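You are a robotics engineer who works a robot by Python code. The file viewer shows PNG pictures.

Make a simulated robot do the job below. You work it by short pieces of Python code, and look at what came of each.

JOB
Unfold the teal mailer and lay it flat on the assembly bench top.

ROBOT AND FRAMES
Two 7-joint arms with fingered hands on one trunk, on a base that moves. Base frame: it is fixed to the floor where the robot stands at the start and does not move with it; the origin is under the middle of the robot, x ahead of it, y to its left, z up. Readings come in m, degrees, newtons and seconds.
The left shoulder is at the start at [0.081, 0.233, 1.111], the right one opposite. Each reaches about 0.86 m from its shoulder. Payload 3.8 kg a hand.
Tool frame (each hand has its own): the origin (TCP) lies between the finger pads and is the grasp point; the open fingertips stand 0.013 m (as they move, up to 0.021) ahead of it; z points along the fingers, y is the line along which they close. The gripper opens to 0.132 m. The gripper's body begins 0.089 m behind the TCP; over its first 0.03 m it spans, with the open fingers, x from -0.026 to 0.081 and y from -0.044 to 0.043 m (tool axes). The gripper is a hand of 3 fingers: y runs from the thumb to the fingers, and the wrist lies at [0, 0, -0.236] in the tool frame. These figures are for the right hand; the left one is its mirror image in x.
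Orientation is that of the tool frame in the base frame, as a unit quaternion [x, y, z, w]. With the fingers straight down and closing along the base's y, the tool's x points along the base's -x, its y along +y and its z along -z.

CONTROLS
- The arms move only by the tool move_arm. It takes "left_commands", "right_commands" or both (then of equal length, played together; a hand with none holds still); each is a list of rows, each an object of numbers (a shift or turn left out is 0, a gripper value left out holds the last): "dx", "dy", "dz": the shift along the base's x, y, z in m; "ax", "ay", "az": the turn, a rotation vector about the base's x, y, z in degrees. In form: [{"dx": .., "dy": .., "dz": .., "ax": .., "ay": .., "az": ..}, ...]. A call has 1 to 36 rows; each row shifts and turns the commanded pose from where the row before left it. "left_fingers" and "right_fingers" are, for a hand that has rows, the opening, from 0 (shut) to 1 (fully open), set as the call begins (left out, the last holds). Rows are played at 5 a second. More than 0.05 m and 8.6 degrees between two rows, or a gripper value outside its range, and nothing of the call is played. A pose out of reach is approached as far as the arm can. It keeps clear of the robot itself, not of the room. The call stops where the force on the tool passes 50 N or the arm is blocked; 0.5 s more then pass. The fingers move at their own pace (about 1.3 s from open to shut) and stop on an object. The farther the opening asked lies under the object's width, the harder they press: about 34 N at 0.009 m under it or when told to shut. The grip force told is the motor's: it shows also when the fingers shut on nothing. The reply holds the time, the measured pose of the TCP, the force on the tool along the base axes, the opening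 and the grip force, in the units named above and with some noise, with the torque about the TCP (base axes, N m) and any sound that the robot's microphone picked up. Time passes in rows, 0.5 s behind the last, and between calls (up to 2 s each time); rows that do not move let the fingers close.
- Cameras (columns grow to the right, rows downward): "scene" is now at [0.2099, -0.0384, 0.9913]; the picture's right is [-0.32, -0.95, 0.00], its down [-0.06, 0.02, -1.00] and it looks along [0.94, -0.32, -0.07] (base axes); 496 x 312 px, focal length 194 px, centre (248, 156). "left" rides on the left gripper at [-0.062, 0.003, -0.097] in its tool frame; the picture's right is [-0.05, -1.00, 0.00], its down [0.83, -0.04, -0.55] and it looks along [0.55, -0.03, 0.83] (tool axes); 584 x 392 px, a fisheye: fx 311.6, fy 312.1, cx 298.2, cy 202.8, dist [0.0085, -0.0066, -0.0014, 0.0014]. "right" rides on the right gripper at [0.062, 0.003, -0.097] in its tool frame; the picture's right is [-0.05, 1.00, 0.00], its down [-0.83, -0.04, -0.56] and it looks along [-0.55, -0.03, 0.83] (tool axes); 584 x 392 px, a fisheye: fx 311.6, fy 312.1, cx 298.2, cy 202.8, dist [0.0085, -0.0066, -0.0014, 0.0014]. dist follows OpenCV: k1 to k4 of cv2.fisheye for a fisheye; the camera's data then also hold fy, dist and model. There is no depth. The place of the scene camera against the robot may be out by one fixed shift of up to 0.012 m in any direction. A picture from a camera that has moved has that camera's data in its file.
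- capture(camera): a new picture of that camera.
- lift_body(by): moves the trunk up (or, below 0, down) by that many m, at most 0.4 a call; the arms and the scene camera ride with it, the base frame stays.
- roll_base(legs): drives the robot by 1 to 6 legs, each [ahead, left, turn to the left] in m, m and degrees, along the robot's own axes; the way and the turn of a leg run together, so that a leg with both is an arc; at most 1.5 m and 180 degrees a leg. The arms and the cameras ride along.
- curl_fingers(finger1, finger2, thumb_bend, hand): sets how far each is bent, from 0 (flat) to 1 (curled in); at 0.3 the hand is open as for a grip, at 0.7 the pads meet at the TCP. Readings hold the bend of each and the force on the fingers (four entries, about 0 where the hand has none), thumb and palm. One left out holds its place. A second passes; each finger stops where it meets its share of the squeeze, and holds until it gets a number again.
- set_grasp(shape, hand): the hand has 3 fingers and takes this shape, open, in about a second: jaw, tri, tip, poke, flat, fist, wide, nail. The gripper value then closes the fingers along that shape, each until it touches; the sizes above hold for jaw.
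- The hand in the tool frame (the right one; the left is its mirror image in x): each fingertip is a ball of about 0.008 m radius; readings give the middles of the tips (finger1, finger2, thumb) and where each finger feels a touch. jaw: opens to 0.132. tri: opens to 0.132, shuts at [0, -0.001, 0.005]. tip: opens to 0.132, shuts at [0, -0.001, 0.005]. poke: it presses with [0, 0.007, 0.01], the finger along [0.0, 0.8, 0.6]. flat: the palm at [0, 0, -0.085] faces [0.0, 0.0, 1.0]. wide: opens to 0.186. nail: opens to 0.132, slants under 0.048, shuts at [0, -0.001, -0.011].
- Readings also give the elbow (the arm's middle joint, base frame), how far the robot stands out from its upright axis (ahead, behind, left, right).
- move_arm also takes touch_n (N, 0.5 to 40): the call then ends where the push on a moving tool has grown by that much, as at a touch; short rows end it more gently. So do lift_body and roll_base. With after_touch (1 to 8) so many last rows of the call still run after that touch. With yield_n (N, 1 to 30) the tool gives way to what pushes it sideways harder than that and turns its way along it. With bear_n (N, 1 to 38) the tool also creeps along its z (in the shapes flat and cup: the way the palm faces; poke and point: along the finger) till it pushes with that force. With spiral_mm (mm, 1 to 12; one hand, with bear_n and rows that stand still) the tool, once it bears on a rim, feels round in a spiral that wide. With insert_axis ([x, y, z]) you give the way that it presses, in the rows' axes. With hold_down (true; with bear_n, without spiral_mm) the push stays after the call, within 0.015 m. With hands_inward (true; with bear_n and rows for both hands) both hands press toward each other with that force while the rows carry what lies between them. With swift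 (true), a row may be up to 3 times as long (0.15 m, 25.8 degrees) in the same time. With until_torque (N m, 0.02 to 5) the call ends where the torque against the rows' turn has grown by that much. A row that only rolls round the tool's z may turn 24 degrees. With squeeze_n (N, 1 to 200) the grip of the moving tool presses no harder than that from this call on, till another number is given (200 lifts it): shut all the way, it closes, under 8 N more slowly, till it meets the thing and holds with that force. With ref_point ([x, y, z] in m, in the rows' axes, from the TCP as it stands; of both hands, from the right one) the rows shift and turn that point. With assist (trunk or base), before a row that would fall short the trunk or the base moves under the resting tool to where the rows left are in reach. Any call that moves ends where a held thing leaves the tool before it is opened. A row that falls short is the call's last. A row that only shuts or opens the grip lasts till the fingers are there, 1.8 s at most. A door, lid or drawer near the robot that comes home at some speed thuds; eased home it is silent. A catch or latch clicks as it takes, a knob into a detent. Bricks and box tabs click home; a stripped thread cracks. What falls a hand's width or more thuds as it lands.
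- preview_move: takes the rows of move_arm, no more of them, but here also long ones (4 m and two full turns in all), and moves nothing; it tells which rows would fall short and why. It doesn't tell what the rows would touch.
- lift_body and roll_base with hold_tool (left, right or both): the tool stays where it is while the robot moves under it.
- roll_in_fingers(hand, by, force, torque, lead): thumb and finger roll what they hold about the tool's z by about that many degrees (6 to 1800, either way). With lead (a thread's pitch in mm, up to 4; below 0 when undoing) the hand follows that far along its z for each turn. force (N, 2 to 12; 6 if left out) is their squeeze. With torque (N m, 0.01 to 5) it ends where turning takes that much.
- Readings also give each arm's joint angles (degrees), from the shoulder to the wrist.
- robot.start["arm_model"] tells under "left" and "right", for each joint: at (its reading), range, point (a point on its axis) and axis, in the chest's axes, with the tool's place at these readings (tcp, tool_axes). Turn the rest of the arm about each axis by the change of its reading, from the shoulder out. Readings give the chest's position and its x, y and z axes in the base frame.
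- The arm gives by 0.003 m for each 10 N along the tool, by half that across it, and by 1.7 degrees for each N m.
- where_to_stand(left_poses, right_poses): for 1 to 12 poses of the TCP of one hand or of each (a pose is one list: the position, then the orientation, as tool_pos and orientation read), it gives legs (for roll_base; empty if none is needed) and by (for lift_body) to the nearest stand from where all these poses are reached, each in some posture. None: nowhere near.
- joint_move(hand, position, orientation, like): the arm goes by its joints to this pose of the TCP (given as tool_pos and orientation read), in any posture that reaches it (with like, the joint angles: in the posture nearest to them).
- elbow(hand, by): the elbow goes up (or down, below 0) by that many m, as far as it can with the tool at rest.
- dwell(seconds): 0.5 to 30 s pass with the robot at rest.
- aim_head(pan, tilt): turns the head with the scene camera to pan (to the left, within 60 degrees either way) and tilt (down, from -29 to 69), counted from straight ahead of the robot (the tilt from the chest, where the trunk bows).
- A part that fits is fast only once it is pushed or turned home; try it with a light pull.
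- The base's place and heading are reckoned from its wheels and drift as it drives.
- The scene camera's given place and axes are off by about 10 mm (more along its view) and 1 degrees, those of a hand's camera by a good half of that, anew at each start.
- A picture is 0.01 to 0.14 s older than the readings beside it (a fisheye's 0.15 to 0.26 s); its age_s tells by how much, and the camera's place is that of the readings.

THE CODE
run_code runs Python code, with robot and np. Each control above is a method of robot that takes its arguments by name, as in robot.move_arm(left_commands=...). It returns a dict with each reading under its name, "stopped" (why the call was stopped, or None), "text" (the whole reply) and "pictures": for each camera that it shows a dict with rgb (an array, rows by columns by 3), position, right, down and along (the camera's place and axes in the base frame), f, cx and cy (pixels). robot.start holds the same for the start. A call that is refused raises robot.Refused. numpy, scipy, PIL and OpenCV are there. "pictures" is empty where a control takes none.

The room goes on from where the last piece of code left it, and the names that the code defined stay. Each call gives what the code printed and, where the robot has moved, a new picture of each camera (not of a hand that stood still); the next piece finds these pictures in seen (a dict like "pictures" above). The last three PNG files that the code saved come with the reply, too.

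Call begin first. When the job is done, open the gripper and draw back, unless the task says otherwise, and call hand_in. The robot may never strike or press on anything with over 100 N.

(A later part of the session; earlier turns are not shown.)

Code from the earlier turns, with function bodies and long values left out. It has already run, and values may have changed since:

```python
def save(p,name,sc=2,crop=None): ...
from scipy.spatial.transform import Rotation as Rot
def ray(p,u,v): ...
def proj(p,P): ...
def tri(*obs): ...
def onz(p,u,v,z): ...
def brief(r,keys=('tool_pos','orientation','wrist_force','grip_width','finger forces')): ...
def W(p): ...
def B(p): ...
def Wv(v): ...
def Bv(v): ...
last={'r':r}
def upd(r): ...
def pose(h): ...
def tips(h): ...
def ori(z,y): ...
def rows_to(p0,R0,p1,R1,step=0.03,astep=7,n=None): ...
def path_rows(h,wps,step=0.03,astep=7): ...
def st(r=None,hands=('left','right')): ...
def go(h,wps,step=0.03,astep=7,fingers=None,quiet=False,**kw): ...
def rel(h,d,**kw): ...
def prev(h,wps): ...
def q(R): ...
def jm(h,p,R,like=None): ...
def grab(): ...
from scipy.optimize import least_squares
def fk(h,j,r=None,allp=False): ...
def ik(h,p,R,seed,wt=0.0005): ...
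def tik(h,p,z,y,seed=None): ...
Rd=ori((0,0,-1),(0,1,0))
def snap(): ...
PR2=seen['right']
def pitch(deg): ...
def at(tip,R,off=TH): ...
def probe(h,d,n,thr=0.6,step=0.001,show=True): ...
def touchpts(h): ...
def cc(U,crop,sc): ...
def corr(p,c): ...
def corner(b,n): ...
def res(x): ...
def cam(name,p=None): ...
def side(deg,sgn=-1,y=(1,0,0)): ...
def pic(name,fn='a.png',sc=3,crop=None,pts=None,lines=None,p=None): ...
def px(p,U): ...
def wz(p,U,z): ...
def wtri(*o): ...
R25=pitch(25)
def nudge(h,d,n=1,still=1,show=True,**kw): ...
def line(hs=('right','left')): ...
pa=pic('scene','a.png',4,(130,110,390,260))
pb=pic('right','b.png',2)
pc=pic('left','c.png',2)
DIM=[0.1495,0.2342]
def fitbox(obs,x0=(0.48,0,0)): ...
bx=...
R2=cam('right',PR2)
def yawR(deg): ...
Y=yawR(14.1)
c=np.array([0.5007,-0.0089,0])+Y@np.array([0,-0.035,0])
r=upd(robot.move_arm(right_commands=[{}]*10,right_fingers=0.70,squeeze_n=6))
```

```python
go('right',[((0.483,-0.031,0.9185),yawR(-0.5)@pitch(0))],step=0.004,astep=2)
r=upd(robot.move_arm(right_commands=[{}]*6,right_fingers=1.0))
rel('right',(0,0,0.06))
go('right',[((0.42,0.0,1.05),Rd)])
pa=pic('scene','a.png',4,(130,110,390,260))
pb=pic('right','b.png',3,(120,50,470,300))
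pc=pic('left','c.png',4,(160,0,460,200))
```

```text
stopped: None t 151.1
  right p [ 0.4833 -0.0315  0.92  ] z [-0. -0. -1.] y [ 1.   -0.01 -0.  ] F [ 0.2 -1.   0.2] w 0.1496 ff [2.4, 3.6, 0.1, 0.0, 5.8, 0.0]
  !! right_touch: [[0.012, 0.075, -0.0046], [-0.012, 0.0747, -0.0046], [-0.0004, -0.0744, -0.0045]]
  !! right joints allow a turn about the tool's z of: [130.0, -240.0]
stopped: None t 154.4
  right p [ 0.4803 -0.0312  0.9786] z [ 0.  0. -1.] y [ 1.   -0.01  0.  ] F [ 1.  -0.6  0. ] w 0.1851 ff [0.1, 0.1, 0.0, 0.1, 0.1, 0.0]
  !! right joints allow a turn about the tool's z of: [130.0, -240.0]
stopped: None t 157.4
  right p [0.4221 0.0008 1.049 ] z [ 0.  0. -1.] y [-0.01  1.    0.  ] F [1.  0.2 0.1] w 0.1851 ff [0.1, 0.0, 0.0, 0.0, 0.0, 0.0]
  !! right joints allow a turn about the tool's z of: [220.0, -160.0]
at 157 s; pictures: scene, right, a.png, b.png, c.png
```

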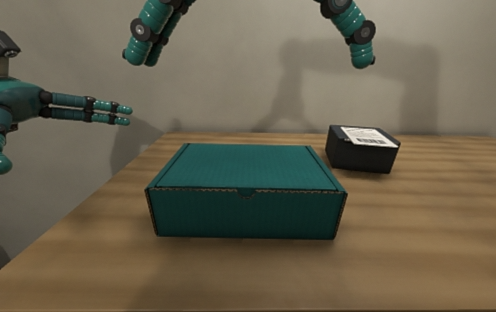

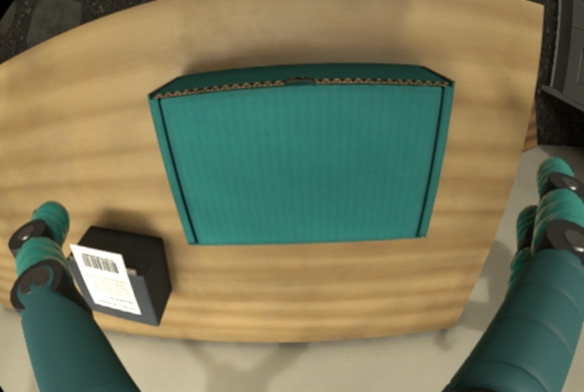

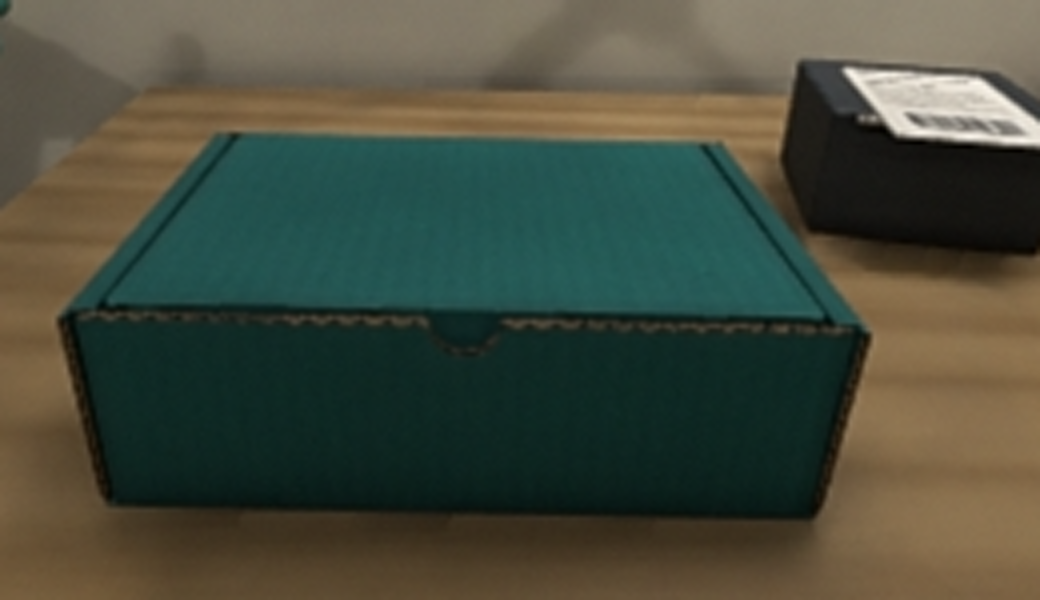

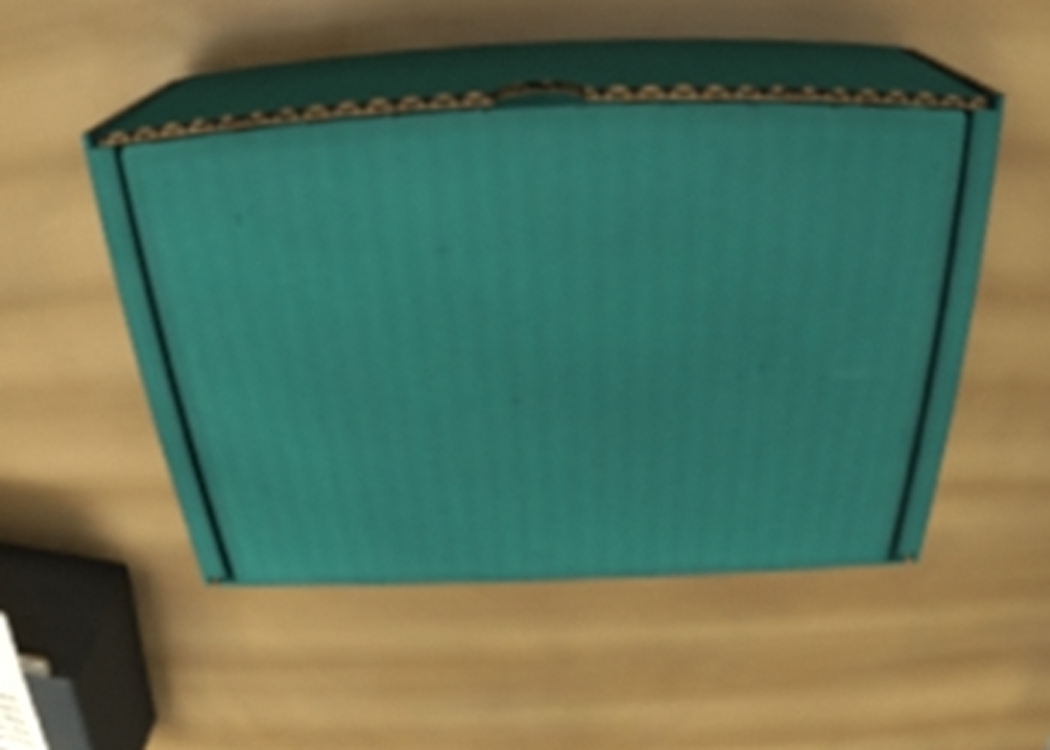

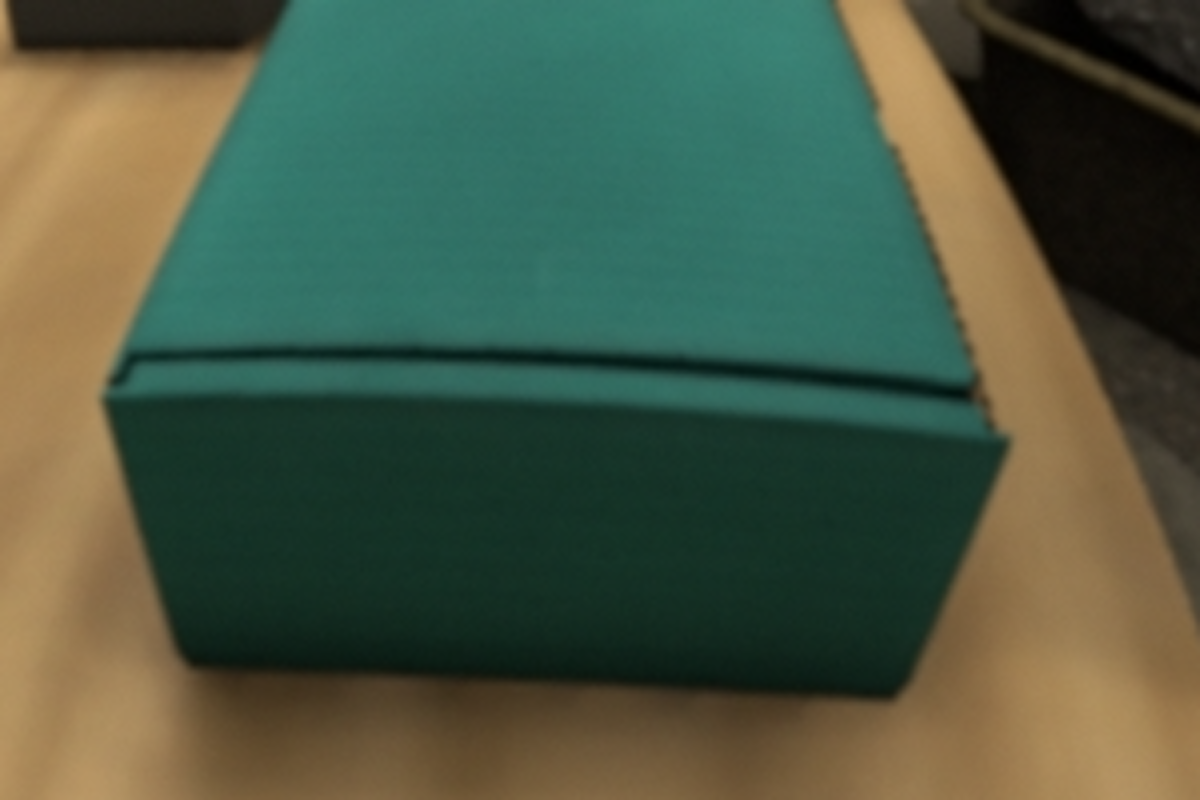

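```python
bx=fitbox([(pa,'FTL',(58,318)),(pa,'FTR',(871,333)),(pa,'BTL',(217,132)),(pa,'BTR',(723,143)),(pa,'FBL',(106,503)),(pa,'FBR',(817,519)),
 (pb,'FTR',(83,134)),(pb,'BTR',(205,584)),(pb,'FTL',(1005,94)),(pb,'BTL',(917,562)),(pc,'BTL',(104,398)),(pc,'FTL',(1011,437)),(pc,'BBL',(186,664)),(pc,'FBL',(898,697))])
for n in ['FTL','FTR','BTL','BTR']: print(n,corner(list(bx)+DIM,n))
upd(robot.set_grasp(shape='jaw',hand='left')); upd(robot.set_grasp(shape='jaw',hand='right'))
r=upd(robot.move_arm(left_commands=[{}]*6,left_fingers=0.8)); print(r['left_fingertips'])
ft=np.array(r['left_fingertips'])
def holdpose(bx,slant,ft,out=0.001,h=0.0):
    Y=yawR(np.degrees(bx[2])); t=np.radians(slant)
    R=ori((0,-np.sin(t),-np.cos(t)),(1,0,0))
    v=ft[0]-ft[2]; v/=np.linalg.norm(v)
    R=Y@R@Rot.align_vectors([[0,1,0]],[v])[0].as_matrix()
    mid=np.array([bx[0],bx[1],0])+Y@np.array([0,DIM[1]/2+out,0.925+0.008+h])
    return mid-R@((ft[0]+ft[2])/2),R
p,R=holdpose(bx,35,ft,h=0.006)
go('left',[(p+[0,0.03,0.04],R),(p,R)]); print(tips('left'),last['r']['left_joint angles'])
pa=pic('scene','a.png',5,(80,90,280,260),pts=tips('left'))
pc=pic('left','c.png',2,pts=tips('left'))
```

```text
box [0.4809 0.0052] yaw -0.3 res [ 0.4  0.3 -0.5 -0.   0.1  0.6 -0.3 -0.1 -0.   1.1  0.2  0.1  0.5  1.
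 -0.8  0.6 -1.5  3.9 -1.4  0.8  0.9 -1.2  1.6  1.   0.8  1.1  1.9  1.8]
FTL [0.4068 0.1227 0.925 ]
FTR [ 0.4055 -0.1115  0.925 ]
BTL [0.5563 0.1219 0.925 ]
BTR [ 0.555  -0.1123  0.925 ]
[[-0.0123, 0.0618, 0.0051], [0.0113, 0.0596, 0.0052], [-0.0002, -0.0624, 0.0036]]
stopped: None t 163.2
  left p [0.4804 0.13   0.9359] z [ 0.01 -0.57 -0.82] y [ 1.    0.08 -0.05] F [ 0.4 -0.2 -0.2] w 0.1035 ff [0.0, 0.1, 0.0, 0.1, 0.1, 0.0]
  !! left joints allow a turn about the tool's z of: [40.0, -360.0]
[[0.5431 0.122  0.9358]
 [0.5387 0.141  0.9223]
 [0.4183 0.1229 0.9361]] [63.7, 59.8, -49.7, 97.0, -77.5, 68.9, -131.7]
at 163 s; pictures: scene, right, left, a.png, c.png
```

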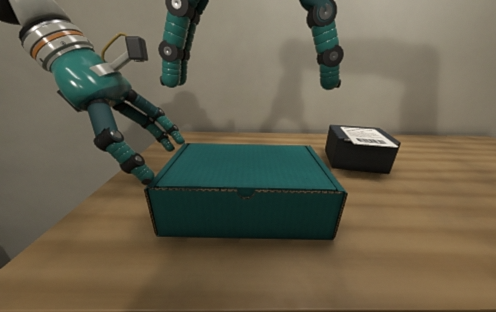

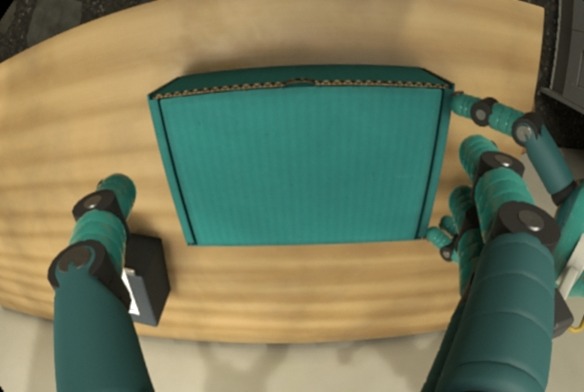

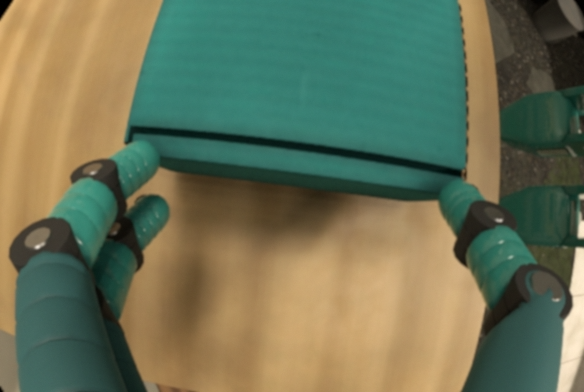

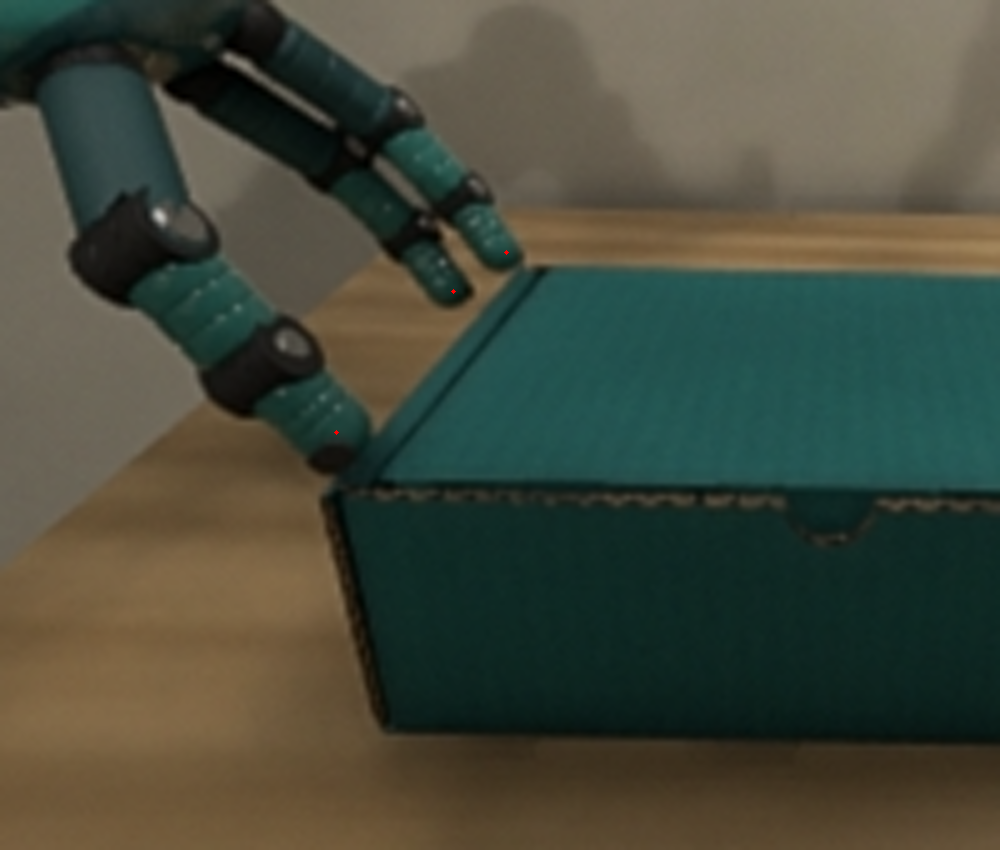

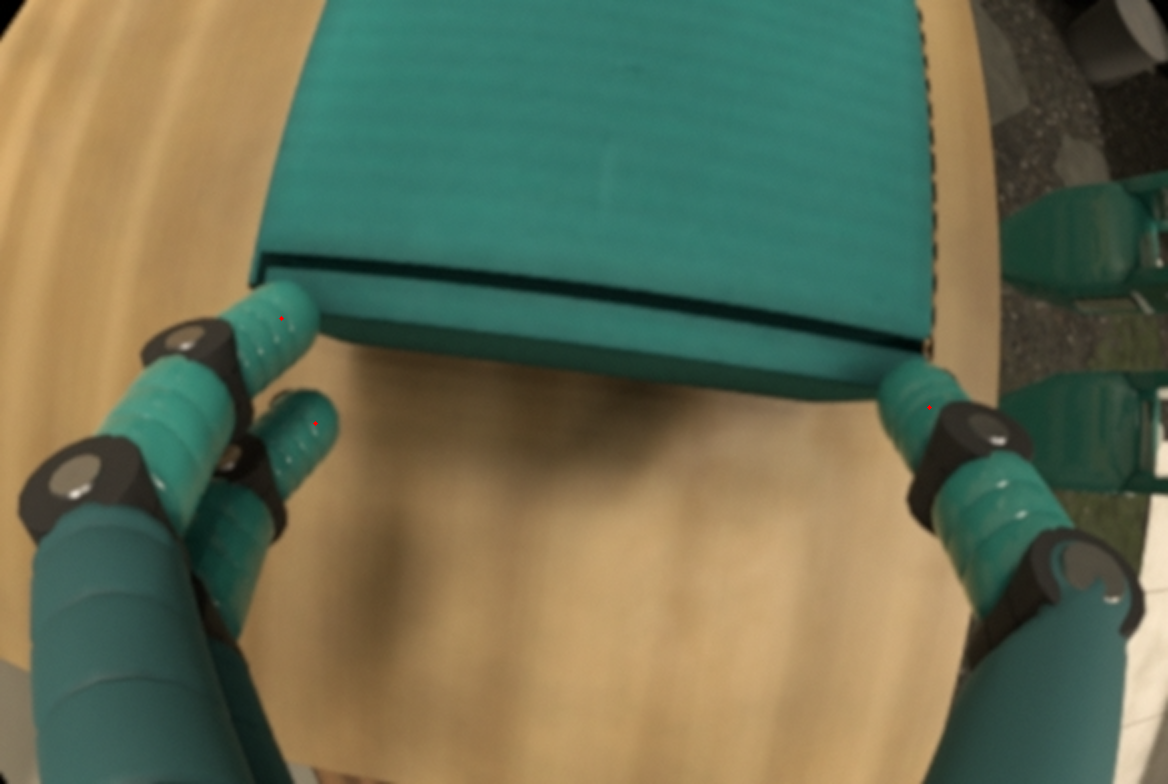

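```python
rel('left',(0,0,0.008),quiet=True)
r=upd(robot.move_arm(left_commands=[{}]*5,left_fingers=0.68)); ft=np.array(r['left_fingertips']); print(ft)
p,R=holdpose(bx,42,ft,out=-0.0005,h=0.006)
go('left',[(p,R)],step=0.005,astep=3)
r=probe('left',(0,0,-1),10,thr=0.8); print(touchpts('left'))
for i in range(4):
    nudge('left',(0,0,-0.0015),still=2,show=False); line(('left',))
pa=pic('scene','a.png',5,(80,90,280,260),pts=tips('left'))
```

```text
[[-0.0126  0.0525  0.0048]
 [ 0.0124  0.0537  0.0054]
 [ 0.0003 -0.053   0.0044]]
stopped: None t 166.6
  left p [0.4814 0.1291 0.9396] z [ 0.   -0.67 -0.75] y [ 0.99  0.09 -0.08] F [ 0.2  0.4 -0.1] w 0.0887 ff [0.0, 0.0, 0.0, 0.0, 0.0, 0.1]
  !! left joints allow a turn about the tool's z of: [30.0, -360.0]
probe 4 tips [[0.5356, 0.1227, 0.9343], [0.5338, 0.1409, 0.9171], [0.4294, 0.1227, 0.9339]]
stopped: None t 169.1
  left p [0.482  0.1303 0.9334] z [ 0.01 -0.67 -0.75] y [ 0.99  0.09 -0.07] F [-0.1  1.1  1.8] w 0.0887 ff [2.1, 0.1, 0.0, 0.0, 0.1, 0.0]
  !! left_touch: [[-0.0069, 0.0556, 0.0136], -, -]
  !! left joints allow a turn about the tool's z of: [30.0, -360.0]
[[0.5381, 0.1214, 0.9237], None, None]
  l thumb [0.4293 0.1228 0.9335] F [0.7 0.5 4.1] ff [3.2 0.  1.3 0. ] touch [[0.5388, 0.1218, 0.924], None, [0.422, 0.1203, 0.9251]]
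  l thumb [0.4294 0.1233 0.9335] F [-0.3  1.5  8.9] ff [3.8 0.  5.3 0.1] touch [[0.5386, 0.1208, 0.9233], None, [0.4217, 0.1202, 0.9243]]
  l thumb [0.4295 0.1226 0.9334] F [-0.8  2.1 10. ] ff [6.3 0.  3.9 0. ] touch [[0.5376, 0.1202, 0.923], None, [0.4222, 0.1197, 0.9245]]
  l thumb [0.4302 0.1228 0.934 ] F [-1.1  1.6 13.1] ff [7.9 0.1 5.1 0.1] touch [[0.5389, 0.1209, 0.9243], None, [0.4223, 0.1197, 0.9261]]
at 172 s; pictures: scene, left, a.png
```

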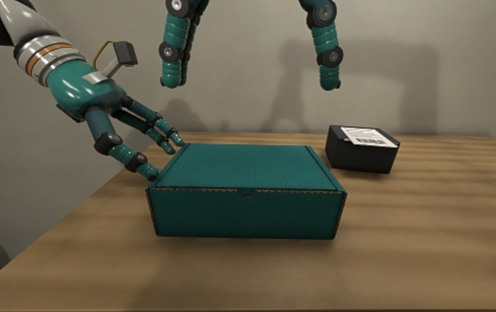

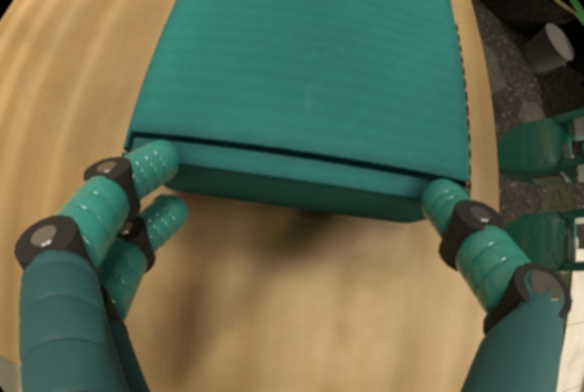

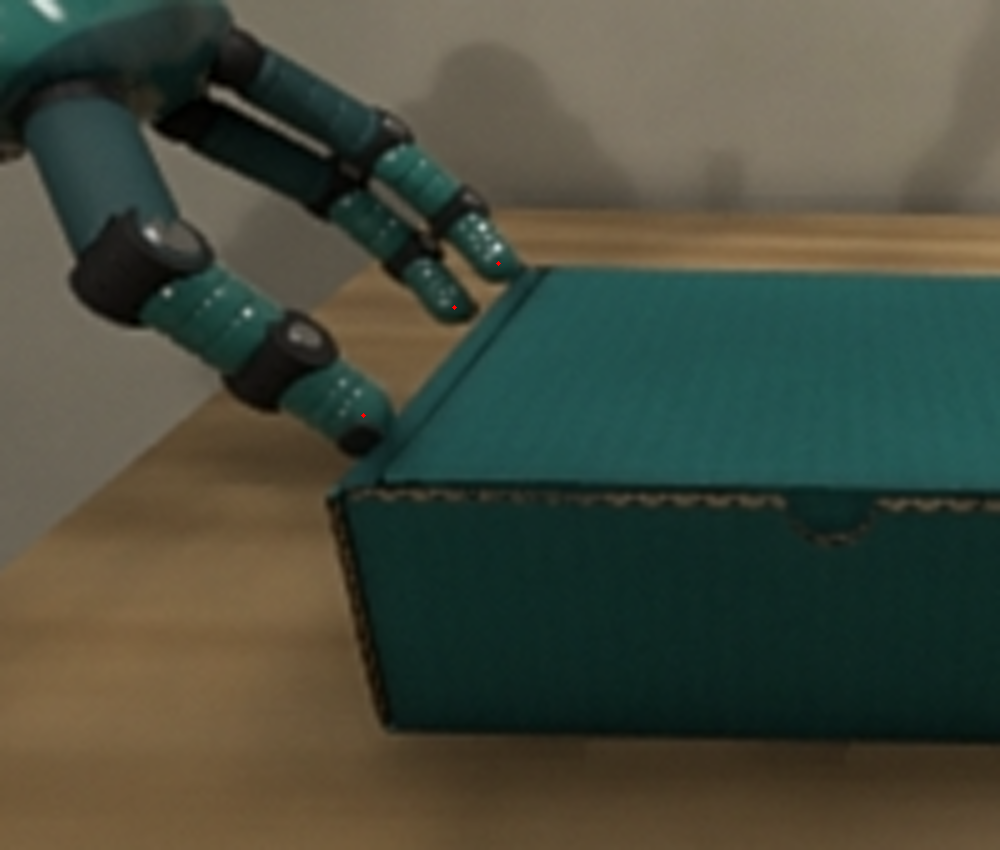

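```python
def rollR(deg): return Rot.from_euler('x',deg,degrees=True).as_matrix()
RN=rollR(20)@pitch(25); print(RN[:,2])
go('right',[((0.43,-0.06,1.05),None),((0.44,-0.06,1.03),rollR(20)@pitch(10)),at((0.385,-0.0,0.96),RN),at((0.393,0.0035,0.923),RN)],step=0.02)
line()
r=probe('right',(1,0,0),16,thr=1.5); line()
pb=pic('right','b.png',4,(60,60,330,300),pts=tips('right'))
```

```text
[ 0.4226  0.31   -0.8517]
stopped: None t 177.6
  right p [ 0.4604 -0.007   0.958 ] z [ 0.42  0.31 -0.85] y [ 0.91 -0.14  0.39] F [0.6 0.5 0. ] w 0.1321 ff [0.0, 0.0, 0.0, 0.1, 0.1, 0.1]
  !! left_touch: [[-0.0074, 0.0558, 0.0146], -, [0.0042, -0.06, 0.0124]]
  !! right joints allow a turn about the tool's z of: [120.0, -360.0]
  r thumb [0.3941 0.0049 0.924 ] F [0.6 0.5 0. ] ff [0.  0.  0.1 0.1] touch None
  l thumb [0.4301 0.1228 0.9338] F [-1.6  1.6 11.2] ff [7.2 0.  4.7 0. ] touch [[0.5392, 0.1196, 0.9243], None, [0.4228, 0.1197, 0.9257]]
probe 10 tips [[0.5409, -0.0061, 0.9878], [0.5406, -0.0287, 0.9793], [0.4037, 0.0031, 0.927]]
stopped: None t 184.7
  right p [ 0.4712 -0.0084  0.9589] z [ 0.42  0.32 -0.85] y [ 0.91 -0.14  0.39] F [-2.7 -1.8 -0.8] w 0.1322 ff [0.1, 0.1, 0.0, 0.0, 2.1, 0.1]
  !! left_touch: [[-0.007, 0.056, 0.0148], -, [0.004, -0.0598, 0.0133]]
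  !! right_touch: [-, -, [0.0006, -0.069, 0.0066]]
  !! right joints allow a turn about the tool's z of: [130.0, -360.0]
  r thumb [0.4037 0.0031 0.927 ] F [-2.7 -1.8 -0.8] ff [0.1 0.1 2.1 0.1] touch [None, None, [0.4113, 0.004, 0.9264]]
  l thumb [0.4293 0.1226 0.9338] F [-1.4  1.7 11. ] ff [8.2 0.1 3.5 0. ] touch [[0.5393, 0.12, 0.9239], None, [0.423, 0.1185, 0.9249]]
at 185 s; pictures: scene, right, b.png
```

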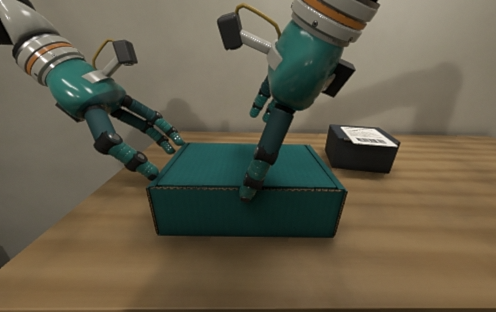

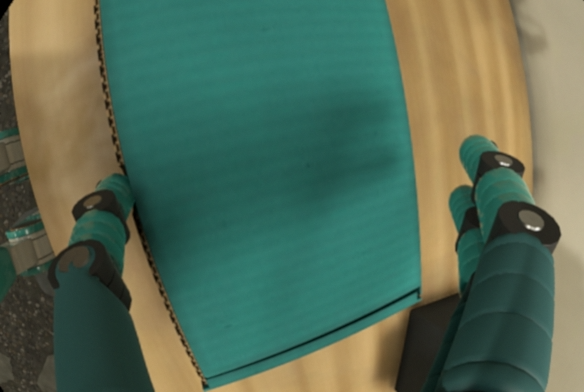

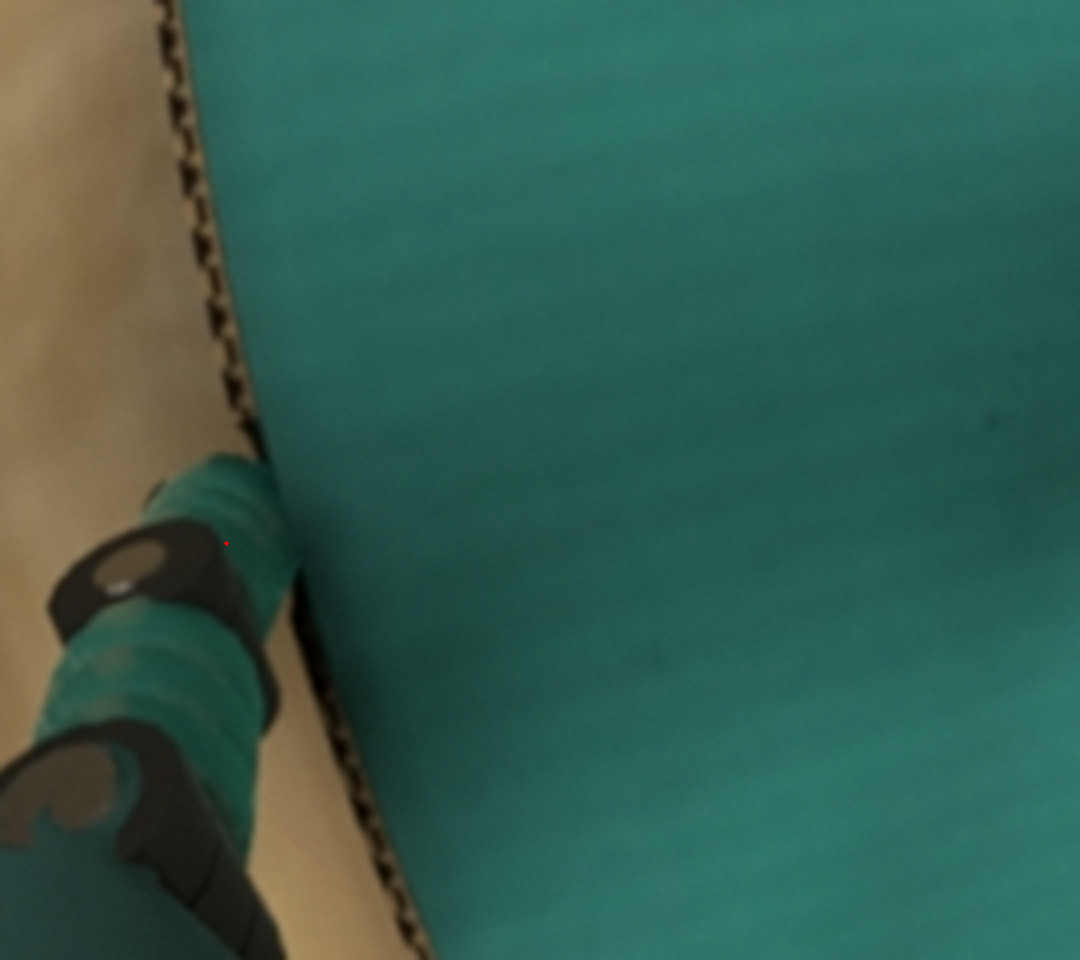

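```python
HG=np.array([0.554,0,0.924])
def arcstep(ds,Fd=3.5,gain=0.0004):
    t=tips('right')[2]; rad=t-HG; rad[1]=0; rr=np.linalg.norm(rad); rad/=rr
    tan=np.array([rad[2],0,-rad[0]])
    f=last['r']['right_finger forces'][4]
    dr=np.clip((Fd-f)*gain,-0.001,0.0012)+ds*ds/2/rr
    nudge('right',tan*ds-rad*dr,n=1,still=1,show=False)
    r=last['r'];t=tips('right')[2]
    print('ang %.1f r %.4f'%(np.degrees(np.arctan2(t[2]-HG[2],HG[0]-t[0])),np.hypot(t[2]-HG[2],HG[0]-t[0])),t,'f',r['right_finger forces'][4],'F',Wv(r['right_wrist_force']).round(1),'L',Wv(r['left_wrist_force']).round(1),r['stopped'] or '')
nudge('left',(0,0,-0.001),show=False)
arcstep(0);arcstep(0)
for i in range(5): arcstep(0.0025)
pa=pic('scene','a.png',4,(130,110,390,260))
```

```text
ang 0.5 r 0.1484 [0.4056 0.0025 0.9252] f 2.3 F [-3.1 -1.4  0.5] L [-0.7  0.8 14. ] 
ang 0.5 r 0.1482 [0.4058 0.0025 0.9252] f 2.4 F [-2.2 -1.2  0.2] L [-2.5  1.7 12.7] 
ang 1.6 r 0.1476 [0.4065 0.0024 0.9282] f 2.2 F [-2.5 -1.6 -0.5] L [-1.2  0.7 13.7] 
ang 2.6 r 0.1468 [0.4074 0.0019 0.9306] f 1.8 F [-1.8 -0.1 -0.5] L [-1.1  1.5 13.5] 
ang 3.6 r 0.1455 [0.4088 0.0026 0.9332] f 1.3 F [-1.2 -0.6 -0.2] L [-3.   1.1 13.1] 
ang 3.9 r 0.1452 [0.4091 0.0046 0.9338] f 1.7 F [-1.3 -1.3  1. ] L [-1.   2.2 14. ] 
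ang 5.2 r 0.1436 [0.411  0.0024 0.9371] f 0.6 F [-0.3  0.5  0.1] L [-1.4  2.5 14. ]
at 190 s; pictures: scene, right, a.png
```

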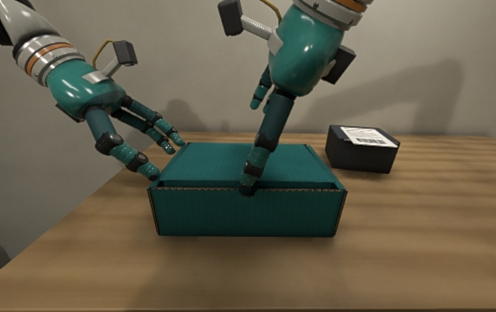

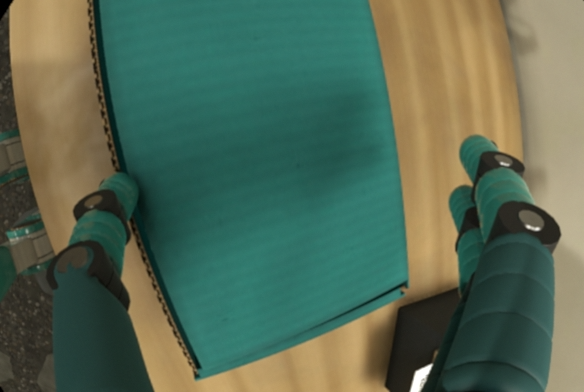

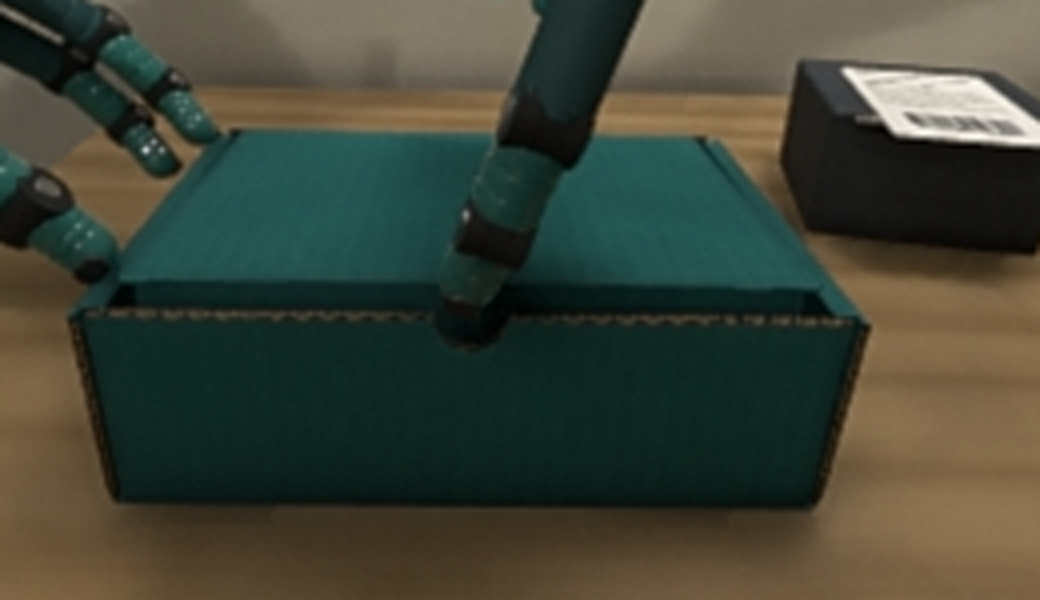

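```python
line()
pb=pic('right','b.png',3,(40,60,440,392),pts=tips('right'))
pc=pic('left','c.png',3,(80,0,540,260),pts=tips('right'))
```

```text
r thumb [0.411  0.0024 0.9371] F [-0.3  0.5  0.1] ff [0.1 0.  0.6 0. ] touch [None, None, [0.4184, 0.0027, 0.932]]
  l thumb [0.4293 0.1225 0.9342] F [-1.4  2.5 14. ] ff [9.3 0.  4.4 0.1] touch [[0.5389, 0.1216, 0.9252], None, [0.4227, 0.1195, 0.9252]]
at 190 s; pictures: b.png, c.png
```

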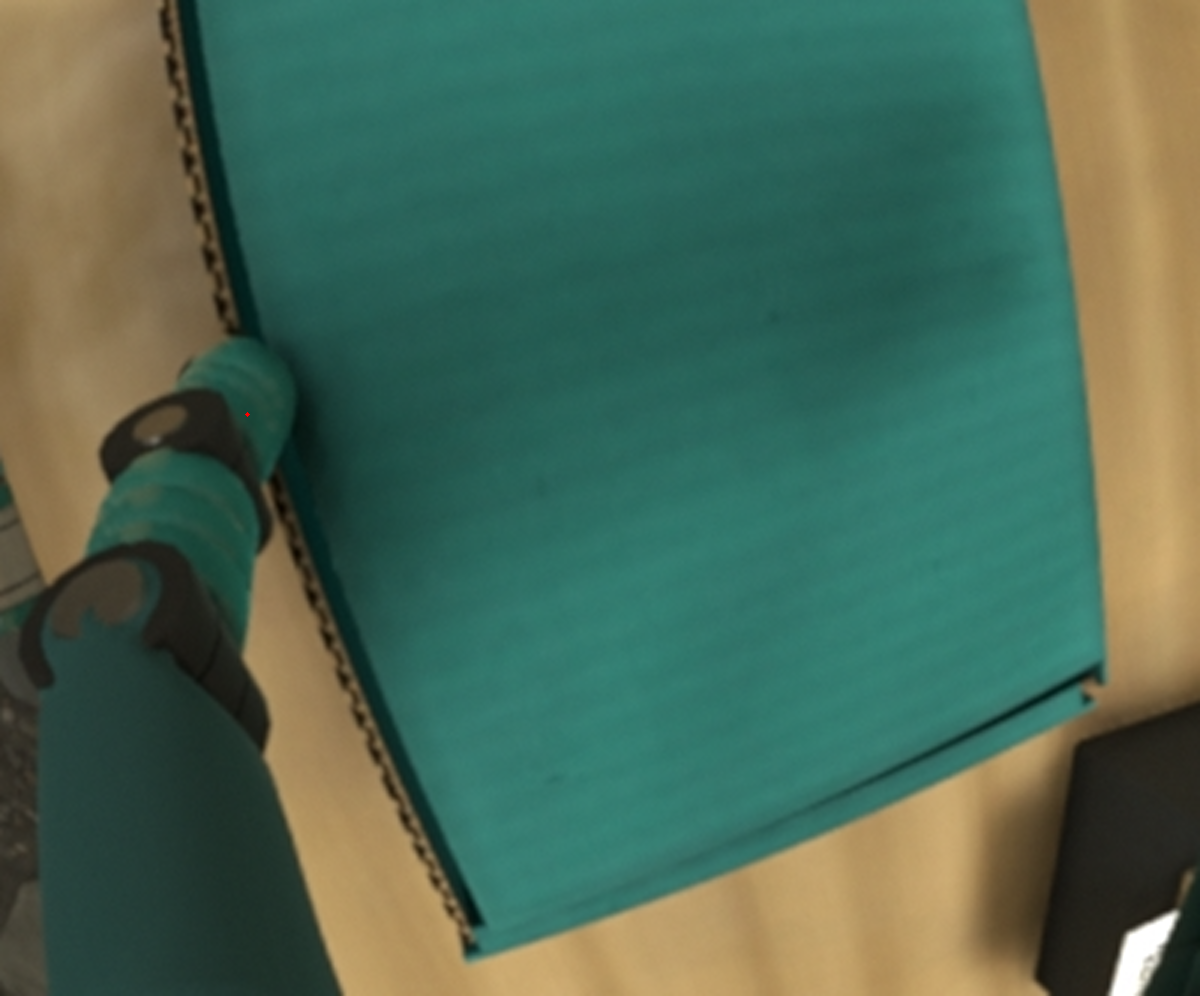

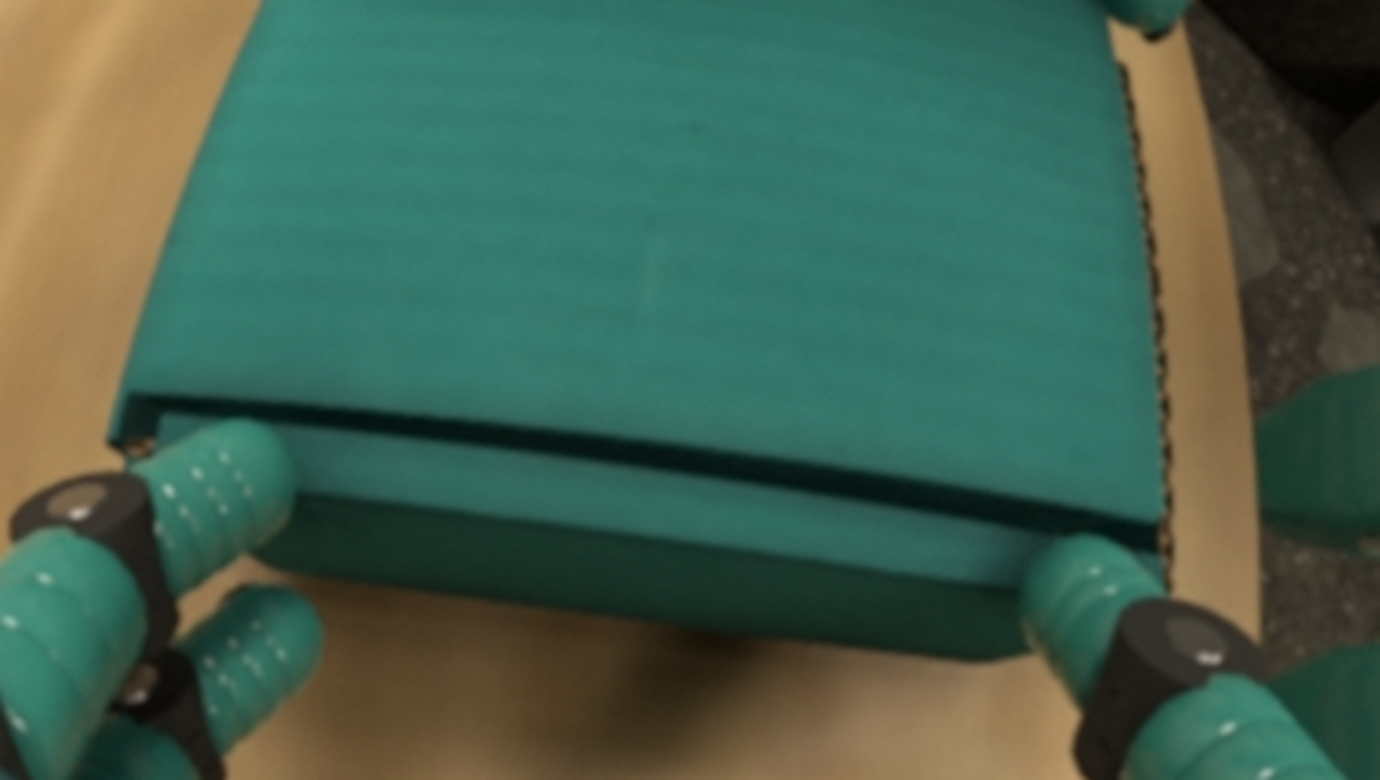

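```python
rel('right',(-0.012,0,0.015),step=0.01,quiet=True)
upd(robot.set_grasp(shape='wide',hand='right')); upd(robot.dwell(seconds=1))
RP=rollR(10)@pitch(-1)
go('right',[((0.487,-0.006,0.97),RP),((0.487,0.001,0.935),RP)],step=0.015,astep=5)
r=upd(robot.move_arm(right_commands=[{}]*4,right_fingers=0.92,squeeze_n=8))
go('right',[((0.487,0.0035,0.9225),RP)],step=0.004,touch_n=3); line(); print(tips('right'))
pa=pic('scene','a.png',4,(130,90,390,260),pts=tips('right'))
```

```text
stopped: None t 195.2
  right p [0.487  0.0017 0.935 ] z [-0.02  0.18 -0.98] y [ 1.   -0.   -0.02] F [-0.3  0.1  0.5] w 0.1848 ff [0.1, 0.0, 0.0, 0.1, 0.0, 0.1]
  !! left_touch: [[-0.007, 0.056, 0.0142], -, [0.0047, -0.0592, 0.0134]]
  !! right joints allow a turn about the tool's z of: [140.0, -230.0]
stopped: None t 198.3
  right p [0.4871 0.0039 0.9217] z [-0.02  0.18 -0.98] y [ 1.   -0.   -0.02] F [-0.7 -0.1  0.2] w 0.1726 ff [0.1, 0.1, 0.0, 0.0, 0.0, 0.0]
  !! left_touch: [[-0.0072, 0.056, 0.0146], -, [0.0055, -0.0601, 0.0126]]
  !! right joints allow a turn about the tool's z of: [140.0, -230.0]
  r thumb [0.393  0.0021 0.9333] F [-0.7 -0.1  0.2] ff [0.1 0.1 0.  0. ] touch None
  l thumb [0.4296 0.1223 0.934 ] F [-2.8  2.  13.2] ff [9.4 0.  4.1 0.1] touch [[0.5399, 0.1201, 0.9243], None, [0.4231, 0.1198, 0.9246]]
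[[ 0.5801  0.0144  0.9286]
 [ 0.5806 -0.009   0.9245]
 [ 0.393   0.0021  0.9333]]
at 198 s; pictures: scene, right, a.png
```

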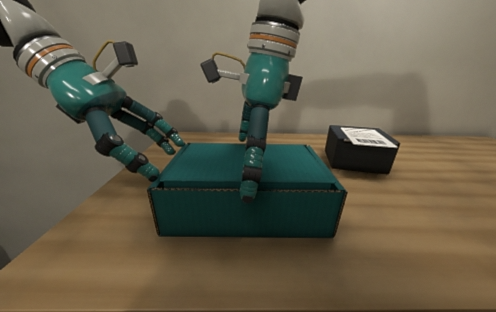

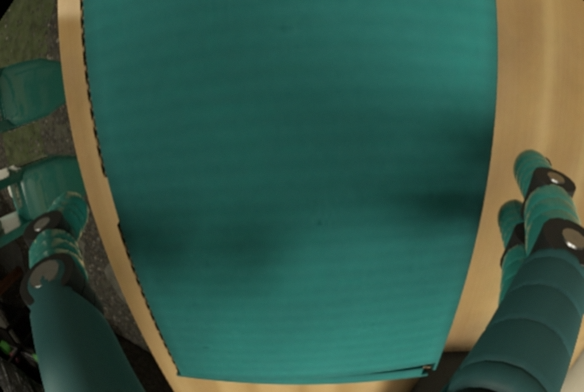

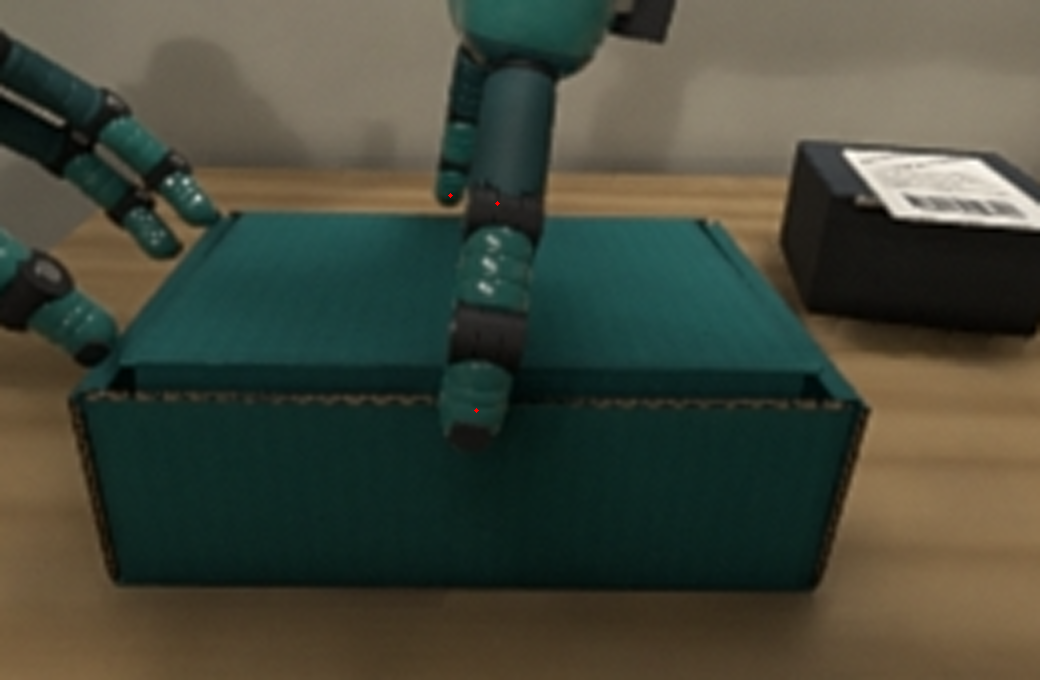

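```python
nudge('right',(0,0,0.001),show=False)
r=upd(robot.move_arm(right_commands=[{}]*10,right_fingers=0.70,squeeze_n=8)); line(); print(tips('right'),r['right_grip_width'])
pa=pic('scene','a.png',4,(130,90,390,260),pts=tips('right'))
```

```text
r thumb [0.4074 0.003  0.9241] F [ 2.8 -0.2  0.2] ff [3.  4.4 4.4 0. ] touch [[0.5623, 0.0152, 0.924], [0.5623, -0.0076, 0.9239], [0.4156, 0.0025, 0.9294]]
  l thumb [0.4295 0.1226 0.9342] F [-1.9  2.3 14.8] ff [8.9 0.  5.3 0.1] touch [[0.5394, 0.1201, 0.9247], None, [0.423, 0.1192, 0.9243]]
[[ 0.5693  0.0156  0.9247]
 [ 0.5688 -0.0082  0.9215]
 [ 0.4074  0.003   0.9241]] 0.1482
at 202 s; pictures: scene, right, a.png
```

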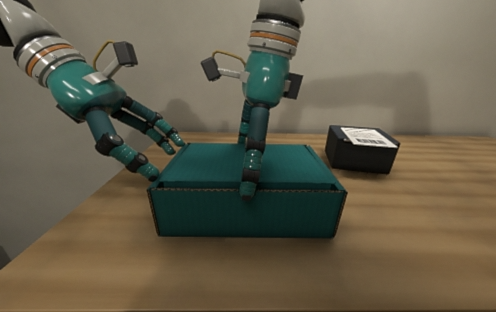

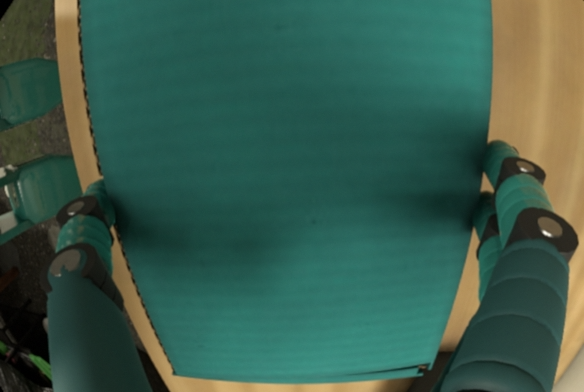

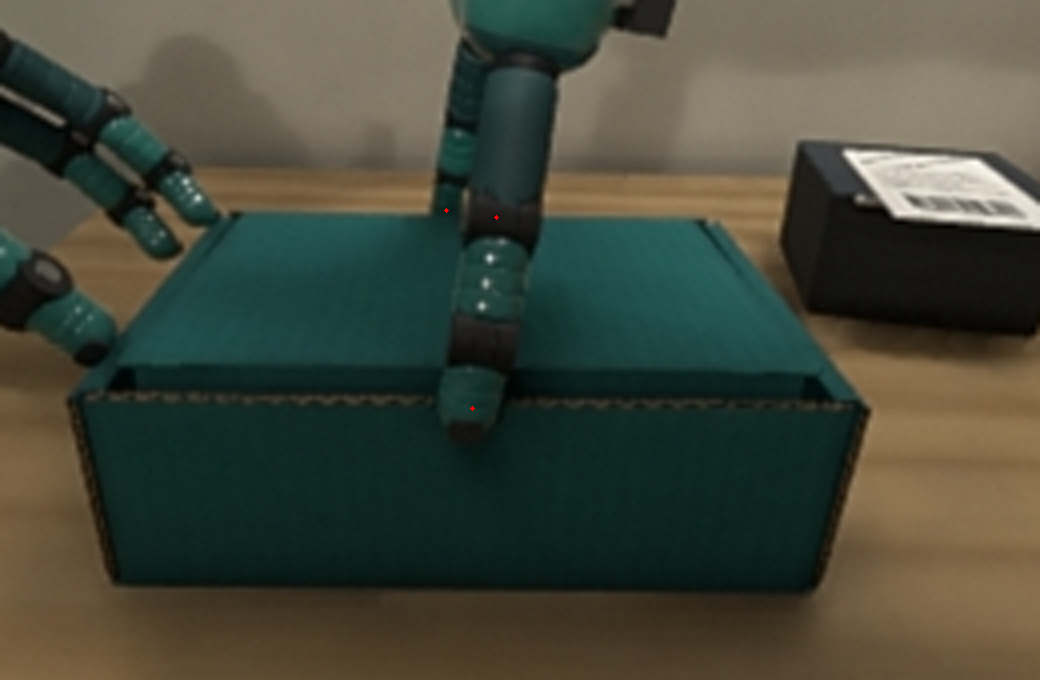

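```python
def arc_rows(h,c,axis,deg,n):
    p,R=pose(h);c=np.array(c,float);axis=np.array(axis,float)/np.linalg.norm(axis);rows=[]
    Q=Rot.from_rotvec(axis*np.radians(deg/n)).as_matrix()
    for i in range(n):
        p1=c+Q@(p-c);R1=Q@R;rows+=rows_to(p,R,p1,R1,n=1);p,R=p1,R1
    return rows
def arc(h,c,axis,deg,n,still=1,**kw):
    return upd(robot.move_arm(**{h+'_commands':arc_rows(h,c,axis,deg,n)+[{}]*still},**kw))
for i in range(4):
    r=arc('right',(0.561,0,0.924),(0,1,0),4,4); line()
    if r['right_finger forces'][4]<1: break
pa=pic('scene','a.png',4,(130,70,390,260),pts=tips('right'))
```

```text
r thumb [0.4098 0.0025 0.9342] F [ 3.1  0.4 -1.5] ff [2.9 4.4 4.2 0. ] touch [[0.5644, 0.0143, 0.9243], [0.5643, -0.0082, 0.9242], [0.4187, 0.0014, 0.939]]
  l thumb [0.4296 0.1223 0.934 ] F [-2.2  1.6 14.7] ff [9.3 0.  4.6 0. ] touch [[0.5396, 0.1204, 0.9245], None, [0.4223, 0.1194, 0.924]]
  r thumb [0.4093 0.0028 0.944 ] F [ 4.6 -1.1  0.4] ff [3.1 4.9 3.8 0. ] touch [[0.5631, 0.0142, 0.9247], [0.5635, -0.0098, 0.9239], [0.4182, 0.002, 0.9483]]
  l thumb [0.4298 0.1225 0.9339] F [-1.1  1.2 13.4] ff [8.7 0.  4.9 0.1] touch [[0.5402, 0.1198, 0.9247], None, [0.423, 0.1198, 0.9246]]
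  r thumb [0.411  0.0031 0.9557] F [ 4.1 -1.1  0.4] ff [2.6 4.6 3.1 0. ] touch [[0.5634, 0.0141, 0.9232], [0.5628, -0.0094, 0.924], [0.419, 0.0029, 0.9568]]
  l thumb [0.4297 0.1226 0.934 ] F [-0.5  1.6 13.5] ff [8.2 0.  6.2 0. ] touch [[0.5399, 0.1212, 0.9246], None, [0.4229, 0.1191, 0.9249]]
  r thumb [0.4173 0.0027 0.9652] F [ 5.9 -0.7  1.7] ff [2.5 4.  0.9 0.1] touch [[0.5637, 0.0144, 0.924], [0.5625, -0.0083, 0.9215], [0.4212, 0.0032, 0.959]]
  l thumb [0.4296 0.1228 0.934 ] F [-1.   1.8 13.6] ff [9.5 0.  4.9 0. ] touch [[0.5404, 0.1201, 0.9241], None, [0.423, 0.1193, 0.9237]]
at 207 s; pictures: scene, right, a.png
```

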